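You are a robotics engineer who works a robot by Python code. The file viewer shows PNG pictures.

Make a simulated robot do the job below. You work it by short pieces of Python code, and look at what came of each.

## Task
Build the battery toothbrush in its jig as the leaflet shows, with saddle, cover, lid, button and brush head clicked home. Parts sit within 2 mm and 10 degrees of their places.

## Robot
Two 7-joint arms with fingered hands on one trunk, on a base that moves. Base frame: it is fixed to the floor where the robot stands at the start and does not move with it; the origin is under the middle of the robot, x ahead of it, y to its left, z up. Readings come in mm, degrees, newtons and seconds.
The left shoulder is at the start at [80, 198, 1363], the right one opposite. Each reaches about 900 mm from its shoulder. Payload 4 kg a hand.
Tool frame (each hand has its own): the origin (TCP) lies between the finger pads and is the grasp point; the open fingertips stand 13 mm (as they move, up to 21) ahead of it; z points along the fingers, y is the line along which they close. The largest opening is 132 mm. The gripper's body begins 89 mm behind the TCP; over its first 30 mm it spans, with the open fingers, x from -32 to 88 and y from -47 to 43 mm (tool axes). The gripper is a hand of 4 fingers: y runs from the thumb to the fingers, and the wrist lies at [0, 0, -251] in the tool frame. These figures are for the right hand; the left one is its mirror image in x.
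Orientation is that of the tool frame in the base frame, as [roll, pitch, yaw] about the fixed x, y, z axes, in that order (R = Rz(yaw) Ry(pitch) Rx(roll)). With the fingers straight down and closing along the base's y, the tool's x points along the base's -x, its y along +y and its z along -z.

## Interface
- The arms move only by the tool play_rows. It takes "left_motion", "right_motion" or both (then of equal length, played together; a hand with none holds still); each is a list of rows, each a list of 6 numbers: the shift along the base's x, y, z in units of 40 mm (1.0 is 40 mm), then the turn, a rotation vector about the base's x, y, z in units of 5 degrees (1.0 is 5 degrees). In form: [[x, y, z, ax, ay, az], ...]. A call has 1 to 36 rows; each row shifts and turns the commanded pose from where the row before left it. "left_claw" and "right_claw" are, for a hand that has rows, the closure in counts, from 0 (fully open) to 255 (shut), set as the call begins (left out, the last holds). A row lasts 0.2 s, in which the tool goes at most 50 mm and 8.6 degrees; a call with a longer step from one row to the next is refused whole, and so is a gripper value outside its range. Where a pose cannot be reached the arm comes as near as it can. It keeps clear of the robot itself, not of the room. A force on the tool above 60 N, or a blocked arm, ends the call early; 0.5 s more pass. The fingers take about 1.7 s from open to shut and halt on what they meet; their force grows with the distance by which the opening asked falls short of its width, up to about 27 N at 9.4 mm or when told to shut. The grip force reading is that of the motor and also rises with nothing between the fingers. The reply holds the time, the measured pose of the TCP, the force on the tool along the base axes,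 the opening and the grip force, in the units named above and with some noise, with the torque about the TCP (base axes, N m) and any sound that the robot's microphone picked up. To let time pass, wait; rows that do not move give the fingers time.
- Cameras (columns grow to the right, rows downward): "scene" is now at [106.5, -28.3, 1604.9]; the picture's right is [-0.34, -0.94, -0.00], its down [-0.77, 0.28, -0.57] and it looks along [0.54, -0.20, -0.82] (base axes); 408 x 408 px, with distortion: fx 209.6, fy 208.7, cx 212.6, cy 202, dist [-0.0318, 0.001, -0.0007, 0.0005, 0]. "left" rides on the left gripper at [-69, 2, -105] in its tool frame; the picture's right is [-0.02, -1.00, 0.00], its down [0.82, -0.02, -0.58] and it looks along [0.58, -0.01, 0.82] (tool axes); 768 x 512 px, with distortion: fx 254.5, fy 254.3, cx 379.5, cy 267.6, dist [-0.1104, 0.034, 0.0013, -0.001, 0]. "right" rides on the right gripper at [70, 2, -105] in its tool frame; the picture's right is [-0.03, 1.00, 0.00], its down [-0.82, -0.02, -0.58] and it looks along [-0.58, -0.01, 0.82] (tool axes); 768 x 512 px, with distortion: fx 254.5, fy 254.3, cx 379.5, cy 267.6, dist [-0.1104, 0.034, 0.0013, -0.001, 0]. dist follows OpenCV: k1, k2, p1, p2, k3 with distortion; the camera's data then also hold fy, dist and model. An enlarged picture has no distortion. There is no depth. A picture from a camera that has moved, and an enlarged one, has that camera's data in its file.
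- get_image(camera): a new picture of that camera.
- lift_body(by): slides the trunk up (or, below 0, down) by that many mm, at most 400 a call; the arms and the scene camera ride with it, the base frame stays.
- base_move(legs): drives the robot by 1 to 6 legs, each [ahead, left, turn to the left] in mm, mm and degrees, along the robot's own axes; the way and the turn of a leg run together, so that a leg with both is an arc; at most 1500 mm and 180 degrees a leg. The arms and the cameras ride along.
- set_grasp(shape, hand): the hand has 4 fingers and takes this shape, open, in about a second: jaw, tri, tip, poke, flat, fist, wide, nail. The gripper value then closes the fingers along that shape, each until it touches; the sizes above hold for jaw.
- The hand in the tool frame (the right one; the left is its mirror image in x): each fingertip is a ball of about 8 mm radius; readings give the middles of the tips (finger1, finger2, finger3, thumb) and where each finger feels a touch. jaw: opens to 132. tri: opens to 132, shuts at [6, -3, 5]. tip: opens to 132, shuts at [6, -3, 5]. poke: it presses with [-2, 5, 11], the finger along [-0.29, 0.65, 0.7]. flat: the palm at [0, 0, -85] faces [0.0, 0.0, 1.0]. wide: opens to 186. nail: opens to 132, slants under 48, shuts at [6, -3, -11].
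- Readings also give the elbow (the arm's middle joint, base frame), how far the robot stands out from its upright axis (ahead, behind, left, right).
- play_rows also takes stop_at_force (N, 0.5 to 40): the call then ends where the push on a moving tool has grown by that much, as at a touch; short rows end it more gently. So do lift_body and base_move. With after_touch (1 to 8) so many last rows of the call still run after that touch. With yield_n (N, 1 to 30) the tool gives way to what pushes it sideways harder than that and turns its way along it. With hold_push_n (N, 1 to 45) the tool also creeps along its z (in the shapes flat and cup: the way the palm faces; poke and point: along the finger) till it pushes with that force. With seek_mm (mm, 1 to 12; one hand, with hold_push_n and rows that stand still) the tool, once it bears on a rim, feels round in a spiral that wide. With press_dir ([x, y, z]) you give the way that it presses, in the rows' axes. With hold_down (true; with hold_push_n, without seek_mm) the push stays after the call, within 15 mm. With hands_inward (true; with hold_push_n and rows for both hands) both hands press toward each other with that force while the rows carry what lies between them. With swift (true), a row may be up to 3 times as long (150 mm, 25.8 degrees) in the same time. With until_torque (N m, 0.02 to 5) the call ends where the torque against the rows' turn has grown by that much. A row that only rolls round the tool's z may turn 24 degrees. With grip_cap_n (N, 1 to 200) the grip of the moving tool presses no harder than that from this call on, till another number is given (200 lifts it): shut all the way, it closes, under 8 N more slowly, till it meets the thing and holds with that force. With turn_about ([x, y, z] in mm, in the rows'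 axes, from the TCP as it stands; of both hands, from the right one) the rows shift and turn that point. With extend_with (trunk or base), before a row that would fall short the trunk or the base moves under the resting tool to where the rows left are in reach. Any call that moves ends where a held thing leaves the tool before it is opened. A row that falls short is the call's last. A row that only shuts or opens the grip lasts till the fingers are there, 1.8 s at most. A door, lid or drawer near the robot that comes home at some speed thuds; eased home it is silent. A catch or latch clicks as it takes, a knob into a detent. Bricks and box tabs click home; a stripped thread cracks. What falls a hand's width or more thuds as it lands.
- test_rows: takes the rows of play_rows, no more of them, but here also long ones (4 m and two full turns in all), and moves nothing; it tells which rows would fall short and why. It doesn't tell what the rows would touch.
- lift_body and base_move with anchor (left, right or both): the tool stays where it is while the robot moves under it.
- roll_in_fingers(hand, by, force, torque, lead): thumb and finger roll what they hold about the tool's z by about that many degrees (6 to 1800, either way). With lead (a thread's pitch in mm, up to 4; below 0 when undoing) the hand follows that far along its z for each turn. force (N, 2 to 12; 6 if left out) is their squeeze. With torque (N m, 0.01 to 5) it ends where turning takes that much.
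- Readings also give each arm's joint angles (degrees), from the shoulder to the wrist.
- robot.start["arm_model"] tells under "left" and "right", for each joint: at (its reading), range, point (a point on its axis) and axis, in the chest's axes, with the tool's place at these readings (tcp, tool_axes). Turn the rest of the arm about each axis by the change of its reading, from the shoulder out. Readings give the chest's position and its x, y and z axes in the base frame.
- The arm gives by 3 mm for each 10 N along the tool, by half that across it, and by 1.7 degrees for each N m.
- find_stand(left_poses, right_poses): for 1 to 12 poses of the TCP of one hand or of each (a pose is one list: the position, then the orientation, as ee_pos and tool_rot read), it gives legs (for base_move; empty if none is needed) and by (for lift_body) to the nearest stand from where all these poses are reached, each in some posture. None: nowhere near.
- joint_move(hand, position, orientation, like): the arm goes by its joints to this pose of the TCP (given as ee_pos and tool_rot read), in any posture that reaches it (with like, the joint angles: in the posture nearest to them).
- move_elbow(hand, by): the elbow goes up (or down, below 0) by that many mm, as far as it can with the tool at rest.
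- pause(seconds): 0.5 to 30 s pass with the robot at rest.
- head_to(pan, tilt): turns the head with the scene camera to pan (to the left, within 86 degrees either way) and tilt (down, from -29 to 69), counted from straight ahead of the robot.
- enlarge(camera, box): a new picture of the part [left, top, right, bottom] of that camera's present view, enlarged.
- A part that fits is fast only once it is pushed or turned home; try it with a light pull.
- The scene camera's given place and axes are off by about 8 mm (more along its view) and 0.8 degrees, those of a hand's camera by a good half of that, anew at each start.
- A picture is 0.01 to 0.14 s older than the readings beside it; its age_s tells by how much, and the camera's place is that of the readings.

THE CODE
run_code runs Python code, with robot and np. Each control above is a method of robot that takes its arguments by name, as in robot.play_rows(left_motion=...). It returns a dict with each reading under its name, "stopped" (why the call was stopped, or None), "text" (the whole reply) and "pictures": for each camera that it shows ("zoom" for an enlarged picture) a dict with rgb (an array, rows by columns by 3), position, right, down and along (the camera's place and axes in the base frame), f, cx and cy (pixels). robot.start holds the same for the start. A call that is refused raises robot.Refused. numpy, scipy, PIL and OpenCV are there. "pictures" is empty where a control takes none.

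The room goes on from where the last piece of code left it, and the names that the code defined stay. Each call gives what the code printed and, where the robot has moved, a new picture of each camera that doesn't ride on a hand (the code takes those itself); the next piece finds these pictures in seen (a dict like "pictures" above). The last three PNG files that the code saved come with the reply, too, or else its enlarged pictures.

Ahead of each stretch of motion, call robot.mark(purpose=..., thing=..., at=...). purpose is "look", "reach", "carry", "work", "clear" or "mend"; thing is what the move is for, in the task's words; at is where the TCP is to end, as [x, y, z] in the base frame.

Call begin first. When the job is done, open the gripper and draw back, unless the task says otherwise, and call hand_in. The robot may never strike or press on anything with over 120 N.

Request:
begin()

```text
The code runs in /workdir/runs/start0.
time: 0.0
left_ee_pos: [528.7, -34.7, 964.4]
left_tool_rot: [-179.9, 0.0, -179.9]
left_ft_force: [0.0, 0.1, -0.3]
left_ft_torque: [-0.02, 0.02, 0.0]
left_width: 132.0
left_grip_force: 0.1
left_shape: jaw
left_fingertips: [[-18.5, 73.9, 5.1], [18.7, 73.8, 4.4], [17.9, -74.4, 4.9], [-18.3, -73.8, 5.2]]
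left_joint angles: [-27.3, 33.2, 1.1, 84.0, 105.8, 164.0, -137.0]
left_elbow: [273.6, 96.5, 1104.0]
right_ee_pos: [344.0, -303.9, 965.0]
right_tool_rot: [179.9, 0.0, -179.9]
right_ft_force: [-1.2, 0.1, 0.7]
right_ft_torque: [-0.02, -0.03, -0.04]
right_width: 132.0
right_grip_force: 0.1
right_shape: jaw
right_fingertips: [[17.8, 74.2, 4.2], [-17.8, 74.0, 4.5], [-18.9, -73.7, 5.9], [18.0, -74.0, 5.3]]
right_joint angles: [22.0, -41.9, 69.1, 90.9, 105.9, 163.8, -6.1]
right_elbow: [79.3, -198.7, 1106.2]
trunk travel left (down, up): [-772.0, 68.0]
robot x, y, heading: [-1.1, 0.9, -0.0]
stands out: [623.0, 275.0, 288.0, 387.0]
chest position: [3.1, -1.1, 1362.7]
chest axes: [[1.0, 0.0, -0.0019], [0.0, 1.0, 0.0009], [0.0019, -0.0009, 1.0]]
head pan, tilt: [-20.1, 54.8]
at 0 s; pictures: scene
```

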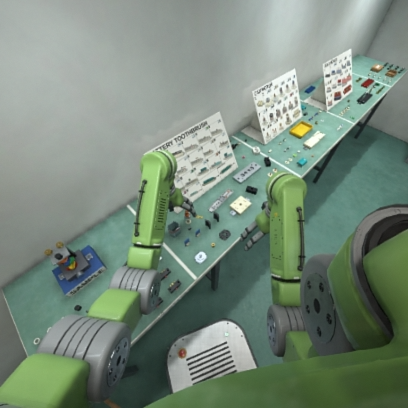

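```python
from PIL import Image
import json
print(robot.start.keys())
print({k:v for k,v in robot.start.items() if k not in ('pictures','text')})
def save(p,name):
    Image.fromarray(p['rgb']).save(name)
r=robot.enlarge(camera='scene',box=[140,100,250,210]); save(r['pictures']['zoom'],'a.png'); print(r['text'])
r=robot.get_image(camera='left'); save(r['pictures']['left'],'b.png')
r=robot.get_image(camera='right'); save(r['pictures']['right'],'c.png')
```

```text
dict_keys(['stopped', 'text', 'time', 'left_ee_pos', 'left_tool_rot', 'left_ft_force', 'left_ft_torque', 'left_width', 'left_grip_force', 'left_shape', 'left_fingertips', 'left_joint angles', 'left_elbow', 'right_ee_pos', 'right_tool_rot', 'right_ft_force', 'right_ft_torque', 'right_width', 'right_grip_force', 'right_shape', 'right_fingertips', 'right_joint angles', 'right_elbow', 'trunk travel left (down, up)', 'robot x, y, heading', 'stands out', 'chest position', 'chest axes', 'head pan, tilt', 'pictures', 'arm_model'])
{'stopped': None, 'time': 0.0, 'left_ee_pos': [528.7, -34.7, 964.4], 'left_tool_rot': [-179.9, 0.0, -179.9], 'left_ft_force': [0.0, 0.1, -0.3], 'left_ft_torque': [-0.02, 0.02, 0.0], 'left_width': 132.0, 'left_grip_force': 0.1, 'left_shape': 'jaw', 'left_fingertips': [[-18.5, 73.9, 5.1], [18.7, 73.8, 4.4], [17.9, -74.4, 4.9], [-18.3, -73.8, 5.2]], 'left_joint angles': [-27.3, 33.2, 1.1, 84.0, 105.8, 164.0, -137.0], 'left_elbow': [273.6, 96.5, 1104.0], 'right_ee_pos': [344.0, -303.9, 965.0], 'right_tool_rot': [179.9, 0.0, -179.9], 'right_ft_force': [-1.2, 0.1, 0.7], 'right_ft_torque': [-0.02, -0.03, -0.04], 'right_width': 132.0, 'right_grip_force': 0.1, 'right_shape': 'jaw', 'right_fingertips': [[17.8, 74.2, 4.2], [-17.8, 74.0, 4.5], [-18.9, -73.7, 5.9], [18.0, -74.0, 5.3]], 'right_joint angles':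 [22.0, -41.9, 69.1, 90.9, 105.9, 163.8, -6.1], 'right_elbow': [79.3, -198.7, 1106.2], 'trunk travel left (down, up)': [-772.0, 68.0], 'robot x, y, heading': [-1.1, 0.9, -0.0], 'stands out': [623.0, 275.0, 288.0, 387.0], 'chest position': [3.1, -1.1, 1362.7], 'chest axes': [[1.0, 0.0, -0.0019], [0.0, 1.0, 0.0009], [0.0019, -0.0009, 1.0]], 'head pan, tilt': [-20.1, 54.8], 'arm_model': {'left': {'at': [-27.33, 33.2, 1.12, 83.97, 105.76, 164.02, -136.98], 'range': [[-107.0, 107.0], [-66.0, 124.0], [-26.0, 95.0], [2.0, 147.0], [-164.0, 164.0], [-164.0, 164.0], [-172.0, 172.0]], 'point': [[77.3, 198.8, 100.2], [77.4, 198.7, 0.1], [159.4, 156.4, -140.2], [270.2, 99.2, -258.4], [361.7, 51.9, -243.6], [523.8, -31.9, -144.9], [524.2, -32.2, -214.9]], 'axis': [[-0.0019, 0.0009, 1.0], [-0.4591, -0.8884, -0.0001], [-0.4591, -0.8884, -0.0001], [-0.4591, -0.8884, -0.0001], [-0.7814, 0.4038, -0.4758], [-0.6351, 0.5929, 0.4951], [-0.0046, 0.0037, 1.0]], 'slides': [False, False, False, False, False, False, False], 'tcp': [525.0, -32.8, -396.2], 'tool_axes': [[-1.0, 0.0004, -0.0046], [0.0005, 1.0, -0.0037], [0.0046, -0.0037, -1.0]]}, 'right': {'at': [22.02, -41.89, 69.13, 90.87, 105.94, 163.78, -6.12], 'range': [[-107.0, 107.0], [-66.0, 124.0], [-26.0, 95.0], [2.0, 147.0], [-164.0, 164.0], [-164.0, 164.0], [-172.0, 172.0]], 'point': [[77.3, -196.2, 100.5], [77.4, -196.3, 0.5], [-26.3, -154.4, -124.8], [74.9, -195.3, -257.4], [170.5, -234.0, -243.0], [340.0, -302.5, -144.8], [340.2, -302.6, -214.8]], 'axis': [[0.0019, -0.0009, -1.0], [-0.3749, -0.9271, 0.0001], [-0.3749, -0.9271, 0.0001], [-0.3749, -0.9271, 0.0001], [0.8168, -0.3303, 0.4729], [0.8627, -0.0925, -0.4971], [0.0034, -0.0009, -1.0]], 'slides': [False, False, False, False, False, False, False], 'tcp': [340.8, -302.7, -396.2], 'tool_axes':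 [[-1.0, -0.0002, -0.0034], [-0.0002, 1.0, -0.0009], [0.0034, -0.0009, -1.0]]}}}
3.65 times; it has an f, cx and cy of its own
at 0 s; pictures: a.png, b.png, c.png
```

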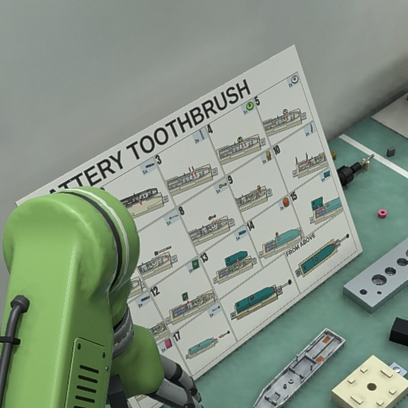

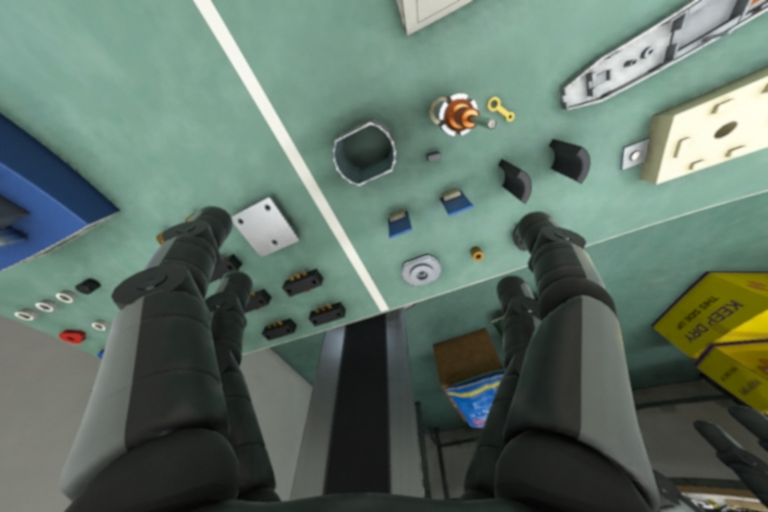

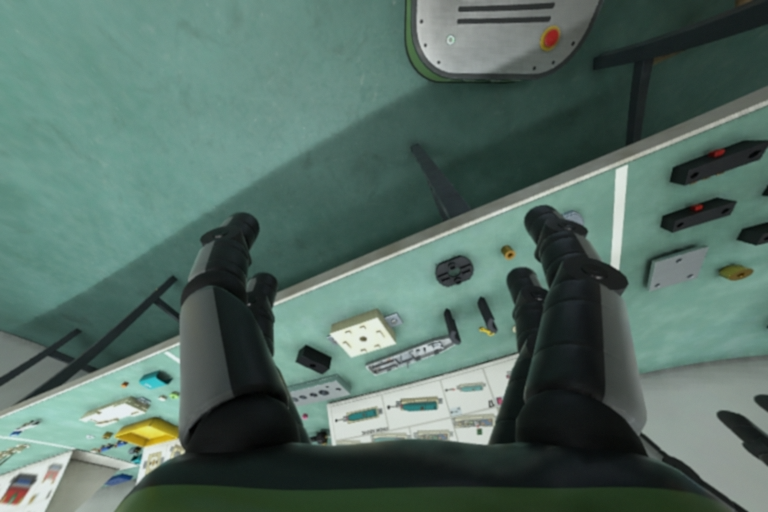

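```python
def zoom(cam,box,name,scale=2):
    r=robot.enlarge(camera=cam,box=box); p=r['pictures']['zoom']
    im=Image.fromarray(p['rgb'])
    if scale!=1: im=im.resize((im.width*scale,im.height*scale),Image.LANCZOS)
    im.save(name); return p
p=zoom('scene',[172,115,240,183],'a.png')
print({k:v for k,v in p.items() if k!='rgb'},p['rgb'].shape)
p=zoom('scene',[150,185,240,275],'b.png')
p=zoom('scene',[210,130,300,220],'c.png')
```

```text
{'position': array([ 106.5,  -28.3, 1604.9]), 'right': array([-3.439e-01, -9.390e-01, -2.000e-04]), 'down': array([-0.7684,  0.2815, -0.5747]), 'along': array([ 0.5397, -0.1975, -0.8184]), 'f': 1241.5, 'cx': 243.6, 'cy': 520.8, 'age_s': 0.034} (408, 408, 3)
at 0 s; pictures: a.png, b.png, c.png
```

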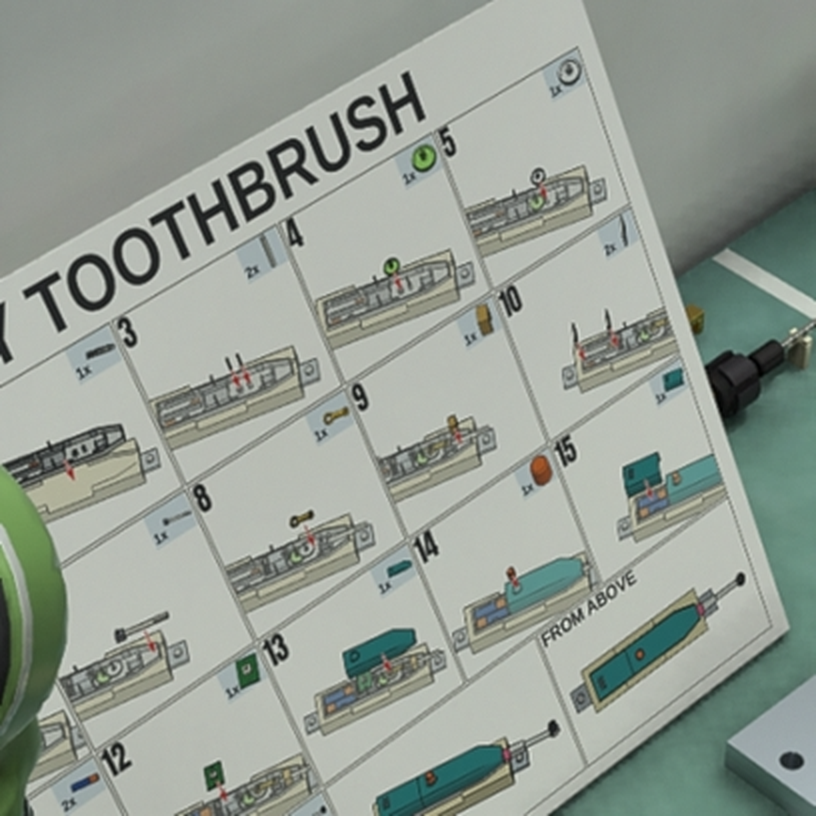

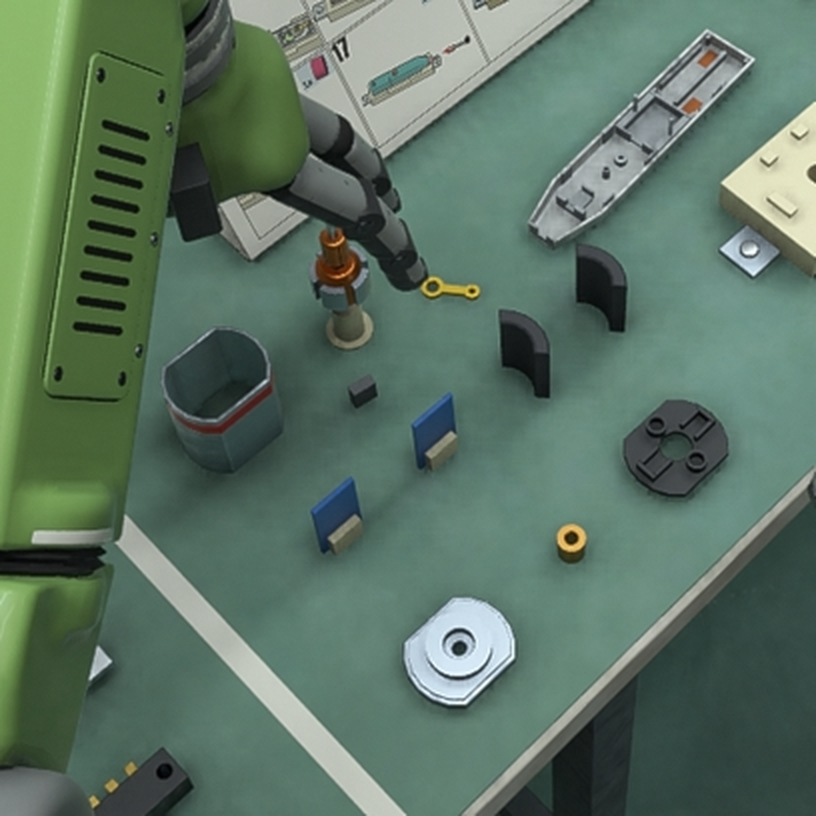

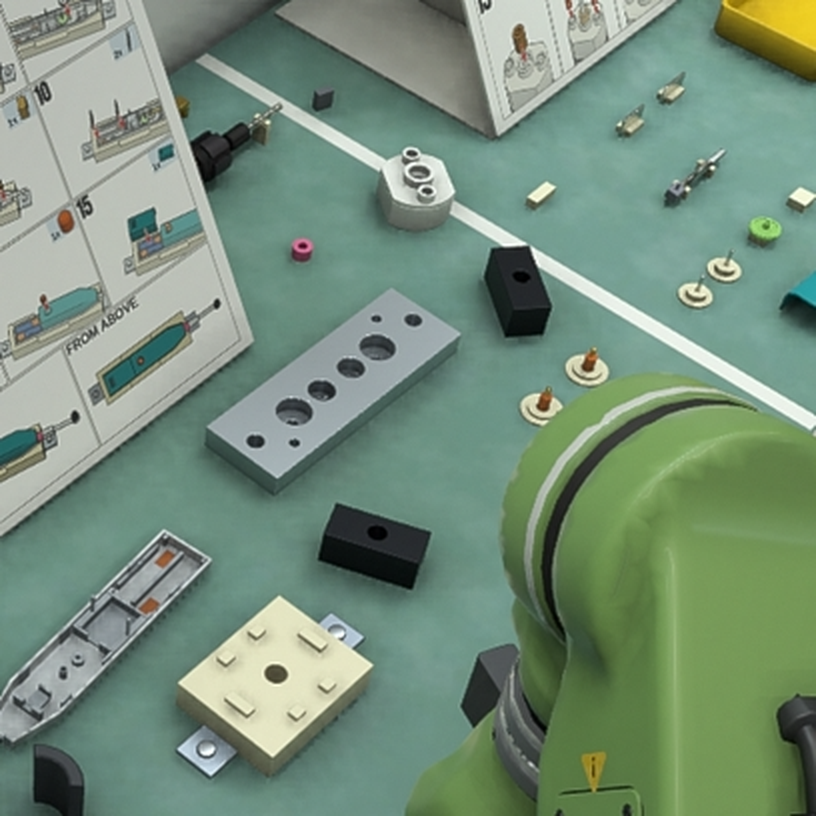

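```python
p=zoom('scene',[270,110,338,178],'a.png')
p=zoom('scene',[315,50,408,143],'b.png')
p=zoom('scene',[20,220,190,390],'c.png')
```

```text
at 0 s; pictures: a.png, b.png, c.png
```

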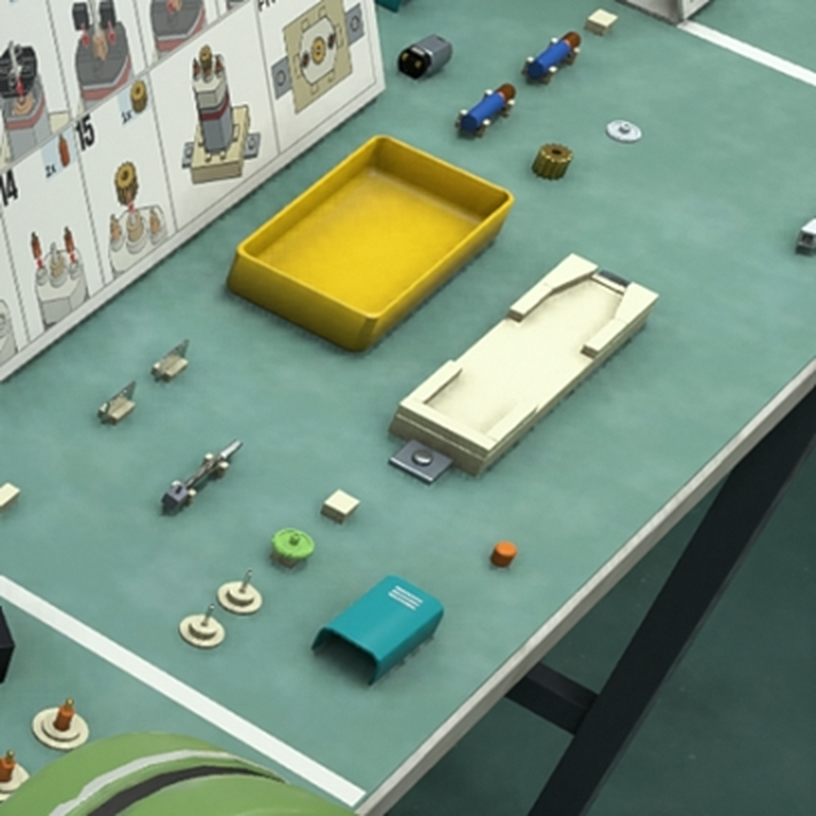

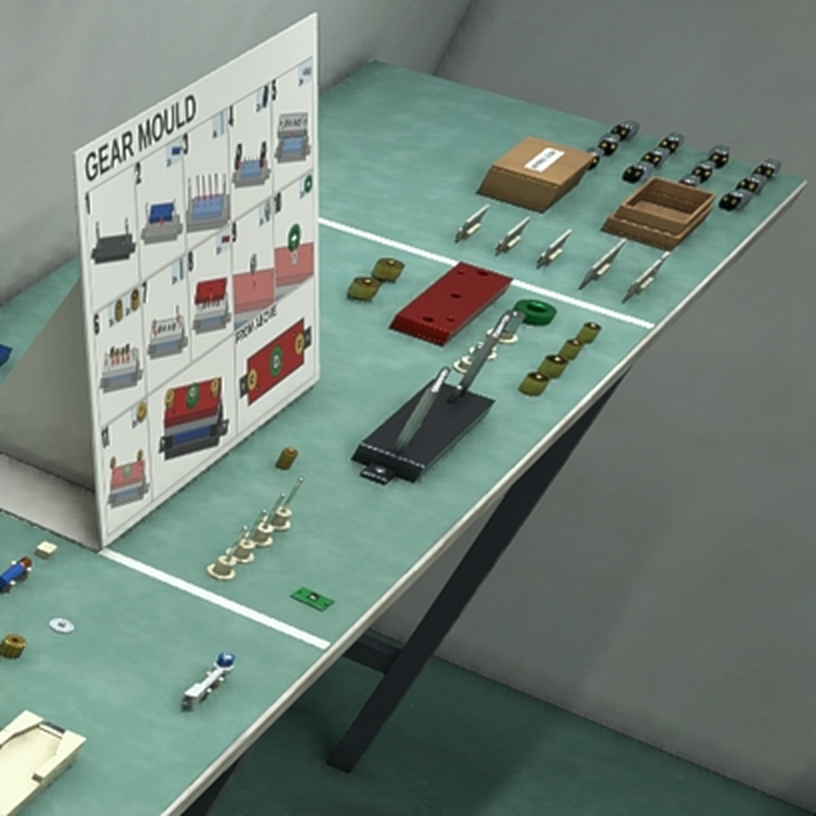

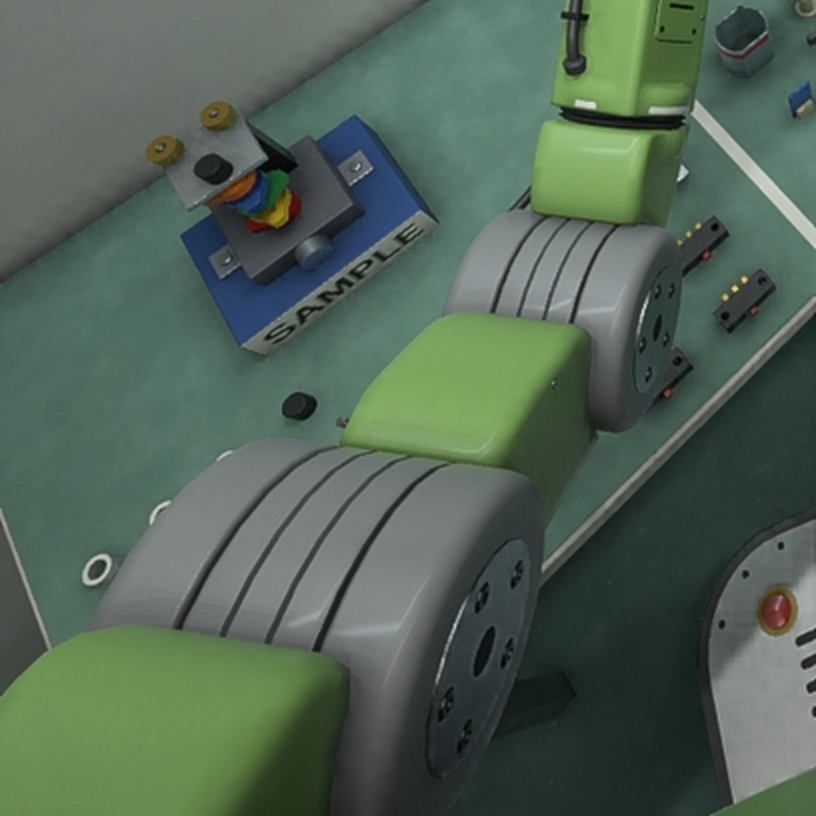

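```python
import cv2
from scipy.spatial.transform import Rotation as Rot
np.set_printoptions(precision=2,suppress=True,linewidth=150)
S0=robot.get_image(camera='scene')['pictures']['scene']
L0=robot.get_image(camera='left')['pictures']['left']
R0=robot.get_image(camera='right')['pictures']['right']
for q in (S0,L0,R0): print({k:v for k,v in q.items() if k!='rgb'})
def Kof(p):
    return np.array([[p['f'],0,p['cx']],[0,p.get('fy',p['f']),p['cy']],[0,0,1.]]), np.array(p.get('dist',[0,0,0,0,0]),float)
def ray(p,uv):
    K,d=Kof(p)
    n=cv2.undistortPointsIter(np.array([[uv]],float),K,d,None,None,(3,50,1e-9))[0,0]
    v=n[0]*np.array(p['right'])+n[1]*np.array(p['down'])+np.array(p['along'])
    return np.array(p['position'],float),v/np.linalg.norm(v)
def onz(p,uv,z):
    o,v=ray(p,uv); return o+v*(z-o[2])/v[2]
def proj(p,X):
    X=np.atleast_2d(np.array(X,float))-np.array(p['position'])
    c=np.stack([X@p['right'],X@p['down'],X@p['along']],1)
    K,d=Kof(p)
    return cv2.projectPoints(c,np.zeros(3),np.zeros(3),K,d)[0][:,0]
def tri(*obs):
    A=np.zeros((3,3));b=np.zeros(3);rs=[]
    for p,uv in obs:
        o,v=ray(p,uv);M=np.eye(3)-np.outer(v,v);A+=M;b+=M@o;rs.append((o,M))
    X=np.linalg.solve(A,b)
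    return X,[round(float(np.linalg.norm(M@(X-o))),2) for o,M in rs]
Z1=zoom('scene',[150,185,240,275],'a.png')
print(tri((Z1,(571/2,540/2)),(L0,(478,255)),(R0,(508,252))))
print(tri((Z1,(459/2,647/2)),(L0,(422,272))))
print(tri((Z1,(433/2,287/2)),(L0,(494,103))))
print(tri((Z1,(750/2,249/2)),(L0,(636,155)),(R0,(393,320))))
print(tri((Z1,(677/2,446/2)),(R0,(454,270))))
```

```text
{'position': array([ 106.5,  -28.3, 1604.9]), 'right': array([-0.34, -0.94, -0.  ]), 'down': array([-0.77,  0.28, -0.57]), 'along': array([ 0.54, -0.2 , -0.82]), 'f': 209.6, 'cx': 212.6, 'cy': 202.0, 'fy': 208.7, 'dist': array([-0.03,  0.  , -0.  ,  0.  ,  0.  ]), 'model': 'radial', 'age_s': 0.034}
{'position': array([ 599.8,  -32. , 1070.1]), 'right': array([ 0.02, -1.  ,  0.  ]), 'down': array([-0.82, -0.02,  0.58]), 'along': array([-0.58, -0.02, -0.82]), 'f': 254.5, 'cx': 379.5, 'cy': 267.6, 'fy': 254.3, 'dist': array([-0.11,  0.03,  0.  , -0.  ,  0.  ]), 'model': 'radial', 'age_s': 0.019}
{'position': array([ 274.9, -303.4, 1069.5]), 'right': array([ 0.02,  1.  , -0.  ]), 'down': array([ 0.82, -0.02,  0.58]), 'along': array([ 0.58, -0.01, -0.82]), 'f': 254.5, 'cx': 379.5, 'cy': 267.6, 'fy': 254.3, 'dist': array([-0.11,  0.03,  0.  , -0.  ,  0.  ]), 'model': 'radial', 'age_s': 0.036}
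(array([ 435.44, -152.13,  810.31]), [6.55, 5.95, 3.08])
(array([403.76, -89.42, 800.77]), [3.63, 3.63])
(array([ 597.4 , -139.62,  783.48]), [6.57, 6.57])
(array([ 557.36, -292.22,  805.03]), [9.62, 9.72, 2.1])
(array([ 460.25, -212.6 ,  810.03]), [3.74, 3.74])
at 0 s; pictures: a.png
```

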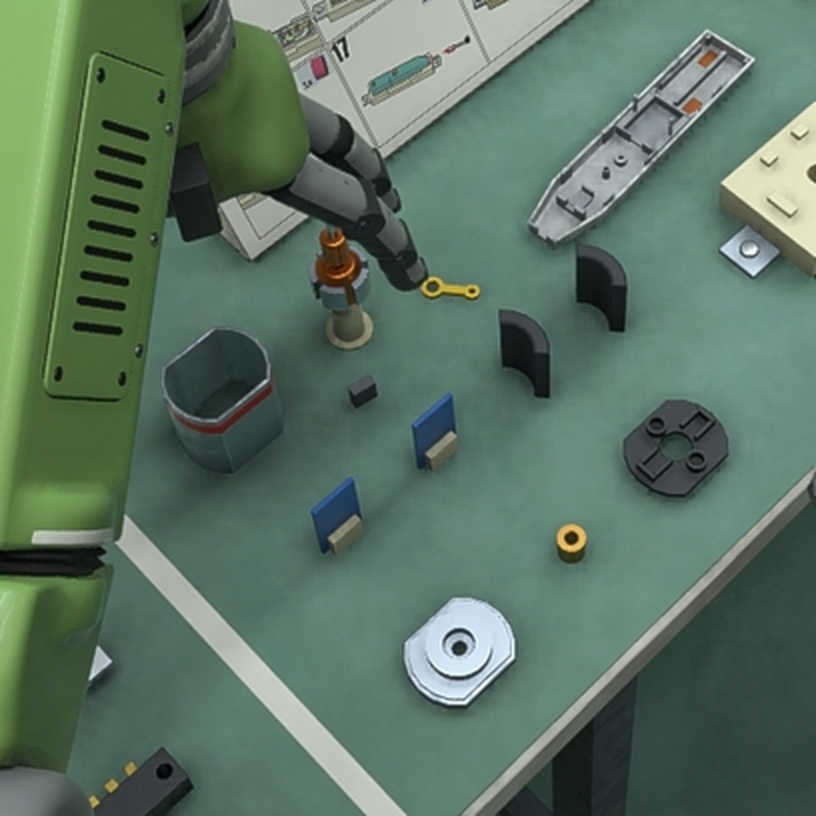

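```python
ZT=797
for nm,uv in dict(edge1=(135,340),edge2=(205,274),edge3=(305,178),edge4=(405,71),jig=(314,139),leafL=(178,213),leafR=(237,168)).items():
    print(nm,onz(S0,uv,ZT))
def warp(p,origin,ex,ey,w,h,res):
    # picture of plane: origin at top-left; ex right, ey down; w,h in mm
    xs=(np.arange(int(w/res))+.5)*res; ys=(np.arange(int(h/res))+.5)*res
    X=np.array(origin,float)[None,None]+xs[None,:,None]*np.array(ex,float)+ys[:,None,None]*np.array(ey,float)
    Y=X.reshape(-1,3)-np.array(p['position'])
    c=np.stack([Y@p['right'],Y@p['down'],Y@p['along']],1)
    K,d=Kof(p)
    zz=np.where(c[:,2]>1,c[:,2],np.nan)
    x=c[:,0]/zz;y=c[:,1]/zz;r2=x*x+y*y
    k=1+d[0]*r2+d[1]*r2*r2+d[4]*r2**3
    xd=x*k+2*d[2]*x*y+d[3]*(r2+2*x*x); yd=y*k+d[2]*(r2+2*y*y)+2*d[3]*x*y
    u=np.nan_to_num(K[0,0]*xd+K[0,2],nan=-99).reshape(len(ys),len(xs)).astype(np.float32)
    v=np.nan_to_num(K[1,1]*yd+K[1,2],nan=-99).reshape(len(ys),len(xs)).astype(np.float32)
    im=cv2.remap(p['rgb'],u,v,cv2.INTER_CUBIC)
    m=(u>=0)&(v>=0)&(u<=p['rgb'].shape[1]-1)&(v<=p['rgb'].shape[0]-1)
    return im,m
tiles=[]
for l in range(130,380,60):
    for t in range(70,290,60):
        l2=min(l,340)
        tiles.append(robot.enlarge(camera='scene',box=[l2,t,l2+68,t+68])['pictures']['zoom'])
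a=onz(S0,(135,340),ZT);b=onz(S0,(305,178),ZT)
eR=(b-a)/np.linalg.norm(b-a); eF=np.cross([0,0,1],eR)
print(eR,eF,np.degrees(np.arctan2(eF[1],eF[0])), 'dist edge',a@eF)
def mosaic(tiles,origin,ex,ey,w,h,res):
    out=None
    for q in tiles:
        im,m=warp(q,origin,ex,ey,w,h,res)
        if out is None: out=np.zeros_like(im)
        out[m]=im[m]
    return out
org=eF*950+eR*(-250)+np.array([0,0,ZT])
M=mosaic(tiles,org,eR,-eF,1600,700,1.0)
Image.fromarray(M).save('a.png')
```

```text
edge1 [207.58 204.48 797.  ]
edge2 [333.51 -80.45 797.  ]
edge3 [ 617.83 -722.66  797.  ]
edge4 [ 1403.55 -2353.08   797.  ]
jig [ 867.08 -959.51  797.  ]
leafL [635.75 -54.41 797.  ]
leafR [ 803.13 -421.58  797.  ]
[ 0.4  -0.91 -0.  ] [ 0.91  0.4  -0.  ] 23.86861666879929 dist edge 272.56919855658265
at 0 s; pictures: a.png
```

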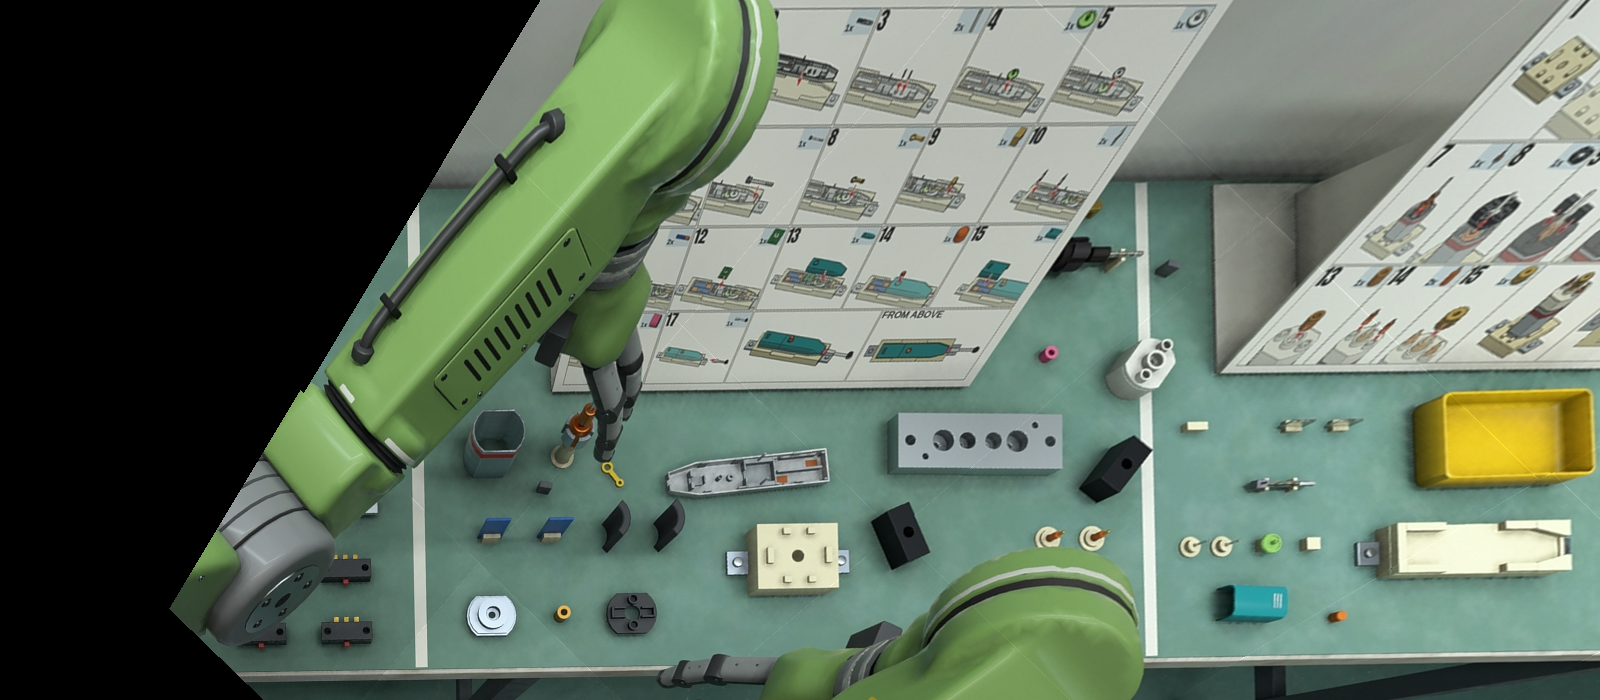

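```python
import time
def B(R,F,z): return eR*R+eF*F+np.array([0,0,z])
def toB(X): X=np.array(X,float); return np.array([X@eR,X@eF,X[2]])
Zq=robot.enlarge(camera='scene',box=[172,105,240,173])['pictures']['zoom']
Image.fromarray(Zq['rgb']).resize((816,816),Image.LANCZOS).save('a.png')
# leaflet: bottom right corner, top right corner from the first enlargement
Za=robot.enlarge(camera='scene',box=[140,100,250,210])['pictures']['zoom']
br=onz(Za,(363,251),ZT); print(toB(br))
o,v=ray(Za,(294,45)); t=((br-o)@eR)/(v@eR); tr=o+t*v; print(toB(tr))
up=(tr-br)/np.linalg.norm(tr-br); H=np.linalg.norm(tr-br); print(H,up)
tl=[]
for l in (135,180):
    for t in (105,150):
        tl.append(robot.enlarge(camera='scene',box=[l,t,l+68,t+68])['pictures']['zoom'])
M=mosaic(tl,tr-eR*430,eR,-up,440,H+5,0.3)
Image.fromarray(M).save('a.png')
```

```text
[719.05 562.55 797.  ]
[ 719.05  714.39 1053.36]
297.9566152482856 [0.47 0.21 0.86]
at 0 s; pictures: a.png
```

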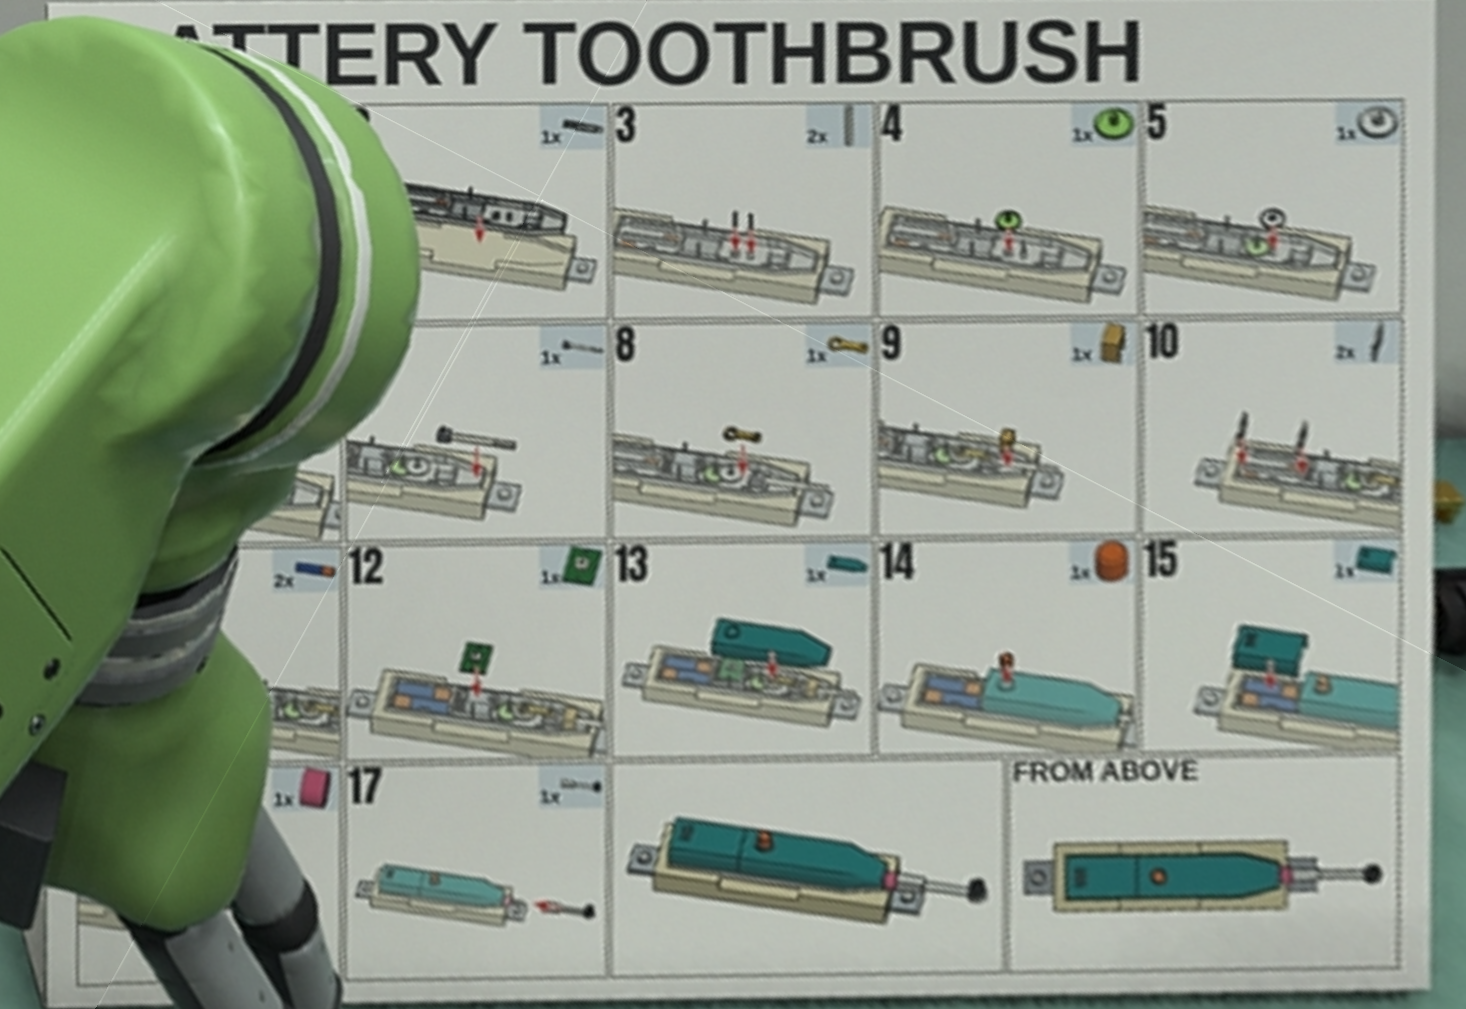

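```python
for nm,(p,uv) in dict(foot1=(R0,(415,148)),foot2=(R0,(595,62)),foot3=(R0,(172,278)),foot4=(R0,(77,332)),basec1=(R0,(432,78)),basec2=(R0,(560,72)),basefront=(R0,(500,82))).items():
    print(nm,toB(onz(p,uv,0)),onz(p,uv,0),onz(p,uv,200))
for nm,uv in dict(foot1=(213,288),foot2=(316,182),foot3=(354,138)).items():
    print(nm,toB(onz(S0,uv,0)))
for uv in [(168,358),(190,333),(225,320),(243,330),(256,368)]:
    print([onz(S0,uv,z) for z in (150,250,350)])
zoom('scene',[140,250,290,400],'a.png')
zoom('right',[380,0,768,260],'b.png',1)
```

```text
foot1 [338.28 349.52   0.  ] [ 456.51 -167.92    0.  ] [ 422.55 -193.25  200.  ]
foot2 [-342.34  338.75    0.  ] [171.25 450.13   0.  ] [190.64 309.22 200.  ]
foot3 [1803.7   375.07    0.  ] [ 1072.85 -1497.67     0.  ] [  923.63 -1274.34   200.  ]
foot4 [2855.58  405.26    0.  ] [ 1526.08 -2447.37     0.  ] [ 1292.1  -2046.44   200.  ]
basec1 [195.94 152.98   0.  ] [ 219.19 -117.28    0.  ] [ 229.61 -152.09  200.  ]
basec2 [-229.41  317.28    0.  ] [197.32 338.17   0.  ] [211.83 218.2  200.  ]
basefront [-24.45 261.67   0.  ] [229.39 128.24   0.  ] [237.9   47.52 200.  ]
foot1 [319.   341.38   0.  ]
foot2 [1775.21  349.46   -0.  ]
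foot3 [2752.49  389.07    0.  ]
[array([138.37, 228.49, 150.  ]), array([136.18, 210.84, 250.  ]), array([133.99, 193.19, 350.  ])]
[array([214.51,  75.74, 150.  ]), array([207.09,  68.59, 250.  ]), array([199.66,  61.44, 350.  ])]
[array([ 207.51, -145.61,  150.  ]), array([ 200.57, -137.55,  250.  ]), array([ 193.63, -129.49,  350.  ])]
[array([ 120.4 , -226.59,  150.  ]), array([ 119.45, -212.96,  250.  ]), array([ 118.49, -199.33,  350.  ])]
[array([ -73.29, -216.98,  150.  ]), array([ -60.93, -204.01,  250.  ]), array([ -48.57, -191.04,  350.  ])]
at 0 s; pictures: a.png, b.png
```

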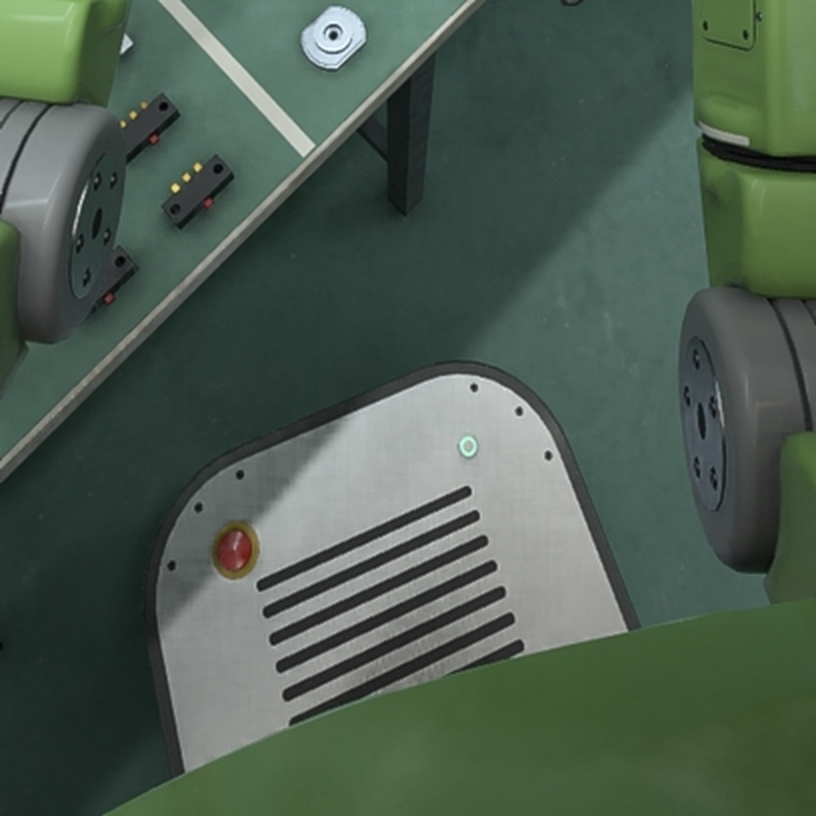

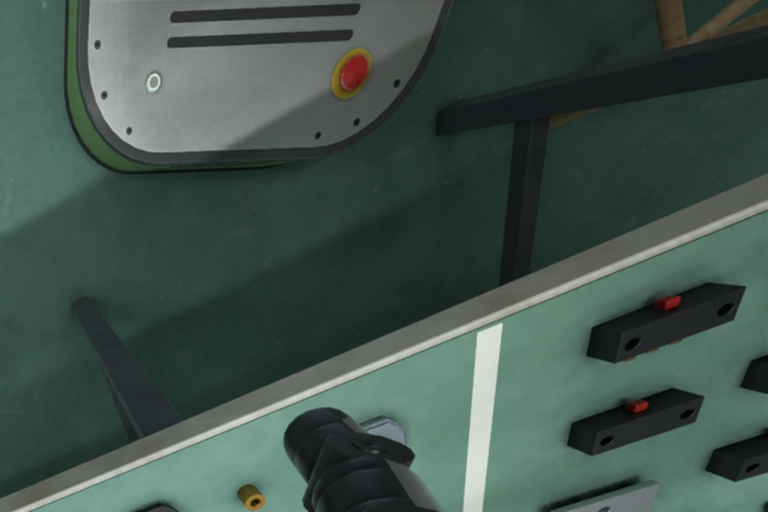

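```python
LOG=[]
last=dict(robot.start)
def upd(r):
    global last
    for k,v in r.items():
        if k not in('pictures',): last[k]=v
    LOG.append({k:v for k,v in r.items() if k!='pictures'})
    return r
def pose(h,r=None):
    r=r or last
    return np.array(r[h+'_ee_pos'],float),Rot.from_euler('xyz',r[h+'_tool_rot'],degrees=True)
robot.mark(purpose='look',thing='leaflet',at=[344,-304,1075])
r=upd(robot.play_rows(right_motion=[[0,0,.55,0,0,0]]*5))
th=np.radians(23.87);d=140*eR-15*eF
v=Rot.from_euler('z',-th/2).apply(d)/np.sinc(th/2/np.pi)
robot.mark(purpose='look',thing='leaflet',at=list(B(444,329,1075)))
r=upd(robot.base_move(legs=[[v[0],v[1],23.87]]))
print(r['text'])
r=robot.get_image(camera='right');print(r.keys());R1=r['pictures']['right'];save(R1,'a.png')
L1=robot.get_image(camera='left')['pictures']['left'];save(L1,'b.png')
```

```text
time: 3.5
left_ee_pos: [540.9, 46.0, 963.7]
left_tool_rot: [180.0, 0.0, -156.5]
left_ft_force: [0.0, -1.0, 0.3]
left_ft_torque: [0.0, 0.02, -0.01]
left_width: 132.0
left_grip_force: 0.0
left_shape: jaw
left_fingertips: [[-18.5, 73.9, 5.1], [18.7, 73.8, 4.4], [17.9, -74.4, 4.9], [-18.3, -73.8, 5.2]]
left_joint angles: [-27.4, 33.2, 1.2, 83.8, 105.6, 164.2, -137.2]
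left_elbow: [252.4, 61.8, 1104.3]
right_ee_pos: [479.3, -275.6, 965.7]
right_tool_rot: [179.8, -0.1, -156.3]
right_ft_force: [0.1, -0.2, -0.1]
right_ft_torque: [0.02, 0.01, -0.01]
right_width: 132.0
right_grip_force: 0.0
right_shape: jaw
right_fingertips: [[17.8, 74.2, 4.2], [-17.8, 74.0, 4.5], [-18.9, -73.7, 5.9], [18.0, -74.0, 5.3]]
right_joint angles: [22.0, -42.3, 69.5, 90.8, 105.8, 164.0, -6.2]
right_elbow: [190.2, -282.2, 1105.5]
trunk travel left (down, up): [-772.0, 68.0]
robot x, y, heading: [41.4, -129.9, 23.4]
stands out: [623.0, 275.0, 287.0, 388.0]
chest position: [45.7, -135.9, 1362.5]
chest axes: [[0.916, 0.4012, -0.0022], [-0.4012, 0.916, 0.0019], [0.0028, -0.0008, 1.0]]
head pan, tilt: [-20.1, 54.8]
dict_keys(['stopped', 'text', 'taken', 'pictures'])
at 3 s; pictures: scene, a.png, b.png
```

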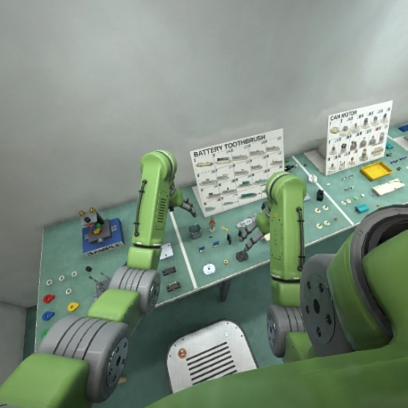

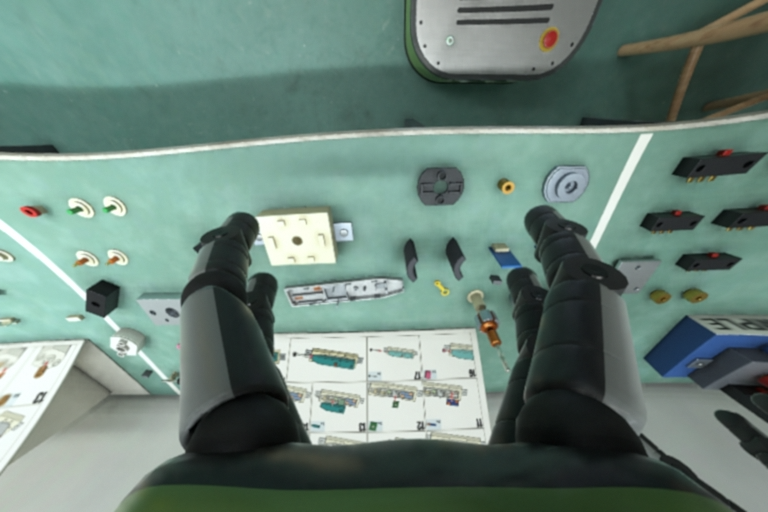

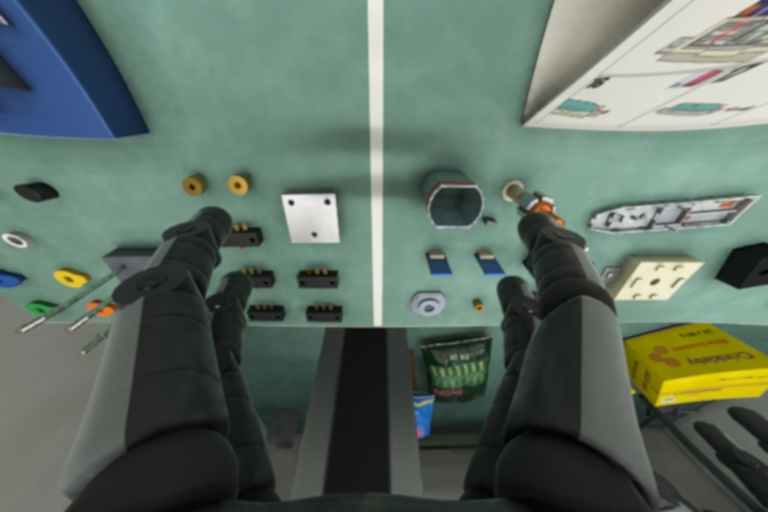

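```python
print(LOG[0]['text'])
print(robot.test_rows(right_motion=[[0,0,.55,0,0,0]]*5)['text'])
print(robot.test_rows(right_motion=[[.5,0.2,.55,0,0,0]]*5)['text'])
print(robot.test_rows(right_motion=[[0,0,-.55,0,0,0]]*5)['text'])
print(robot.get_image(camera='right')['taken'])
```

```text
time: 1.3
left_ee_pos: [528.5, -34.8, 964.4]
left_tool_rot: [-179.9, 0.0, -179.9]
left_ft_force: [0.1, 0.5, -0.2]
left_ft_torque: [0.01, 0.02, 0.01]
left_width: 132.0
left_grip_force: 0.1
left_shape: jaw
left_fingertips: [[-18.5, 73.9, 5.1], [18.7, 73.8, 4.4], [17.9, -74.4, 4.9], [-18.3, -73.8, 5.2]]
left_joint angles: [-27.4, 33.2, 1.2, 83.9, 105.6, 164.2, -137.1]
left_elbow: [273.6, 96.5, 1104.0]
right_ee_pos: [343.1, -303.6, 965.3]
right_tool_rot: [179.8, -0.1, -179.9]
right_ft_force: [0.4, -0.4, 1.0]
right_ft_torque: [0.0, -0.02, -0.02]
right_width: 132.0
right_grip_force: 0.1
right_shape: jaw
right_fingertips: [[17.8, 74.2, 4.2], [-17.8, 74.0, 4.5], [-18.9, -73.7, 5.9], [18.0, -74.0, 5.3]]
right_joint angles: [22.0, -42.3, 69.5, 90.9, 105.8, 164.0, -6.2]
right_elbow: [78.6, -197.8, 1104.4]
right hand out of reach, approached as far as the arm can: row 1 (row 1: the arm would meet the robot's body; short by 22.0 mm and 0.0 degrees)
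right joints allow a turn about the tool's z of: [170.0, 0.0]
trunk travel left (down, up): [-772.0, 68.0]
robot x, y, heading: [-1.1, 0.9, -0.0]
stands out: [623.0, 275.0, 288.0, 387.0]
chest position: [3.0, -1.1, 1362.7]
chest axes: [[1.0, 0.0, -0.0018], [0.0, 1.0, 0.0009], [0.0018, -0.0009, 1.0]]
head pan, tilt: [-20.1, 54.8]
right hand would fall short: row 1, 2, 3, 4, 5 (row 1: the arm would meet the robot's body; short by 22.0 mm and 0.0 degrees; no clear posture reaches the last pose from here; it does with the base -141.0 mm ahead and 141.0 to the left; it does with the tool turned by [12.0, -27.0, 0.0] degrees about the base axes; with extend_with the robot looks for a place from which the rows are in reach)
right fingertips at the last pose, as now bent (base frame): [[433.0, -214.0, 1070.0], [466.0, -200.0, 1070.0], [525.0, -335.0, 1070.0], [492.0, -350.0, 1070.0]]
right hand would fall short: row 1, 2, 3, 4, 5 (row 1: the arm would meet the robot's body; short by 26.0 mm and 0.0 degrees; the last pose is in reach with the trunk moved by 50.0 mm; with extend_with the robot looks for a place from which the rows are in reach)
right fingertips at the last pose, as now bent (base frame): [[533.0, -174.0, 1070.0], [566.0, -160.0, 1070.0], [625.0, -295.0, 1070.0], [592.0, -310.0, 1070.0]]
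every row is in reach
right fingertips at the last pose, as now bent (base frame): [[433.0, -214.0, 850.0], [466.0, -200.0, 850.0], [525.0, -335.0, 850.0], [492.0, -350.0, 850.0]]
at 3 s; pictures: scene
```

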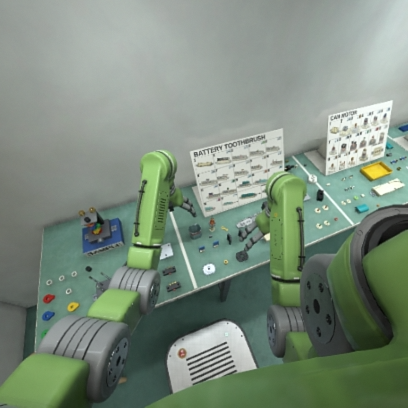

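```python
def enl(cam,box):
    return robot.enlarge(camera=cam,box=[int(round(b)) for b in box])['pictures']['zoom']
def tiles_for(cam,p,pts,size=None):
    uv=proj(p,pts); H,W=p['rgb'].shape[:2]
    w=W//6; h=H//6+ (1 if H%6 else 0)
    l0,t0=np.clip(uv.min(0)-2,0,None); r0,b0=np.minimum(uv.max(0)+2,[W,H])
    nx=max(1,int(np.ceil((r0-l0-w)/(w*.8)))+1); ny=max(1,int(np.ceil((b0-t0-h)/(h*.8)))+1)
    out=[]
    for l in (np.linspace(l0,r0-w,nx) if nx>1 else [(l0+r0-w)/2]):
        for t in (np.linspace(t0,b0-h,ny) if ny>1 else [(t0+b0-h)/2]):
            l_=int(np.clip(l,0,W-w));t_=int(np.clip(t,0,H-h))
            out.append(enl(cam,[l_,t_,l_+w,t_+h]))
    return out
def mosaic(tiles,origin,ex,ey,w,h,res):
    acc=None
    for q in tiles:
        im,m=warp(q,origin,ex,ey,w,h,res)
        m=cv2.erode(m.astype(np.uint8),np.ones((5,5),np.uint8))
        dt=cv2.distanceTransform(m,cv2.DIST_L2,3)
        if acc is None: acc=np.zeros_like(im);best=np.zeros(dt.shape)
        k=dt>best; acc[k]=im[k]; best[k]=dt[k]
    return acc
def view(cam,origin,ex,ey,w,h,res,name=None):
    p=robot.get_image(camera=cam)['pictures'][cam]
    pts=[np.array(origin)+np.array(ex)*a*w+np.array(ey)*b*h for a in (0,.5,1) for b in (0,.5,1)]
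    tl=tiles_for(cam,p,pts)
    M=mosaic(tl,origin,ex,ey,w,h,res)
    if name: Image.fromarray(M).save(name)
    return M,tl
M,_=view('scene',tr-eR*440,eR,-up,450,H+5,0.3,'a.png')
M,_=view('right',tr-eR*440-up*150,eR,-up,300,160,0.2,'b.png')
M,_=view('left',tr-eR*440-up*80,eR,-up,200,230,0.2,'c.png')
```

```text
at 3 s; pictures: a.png, b.png, c.png
```

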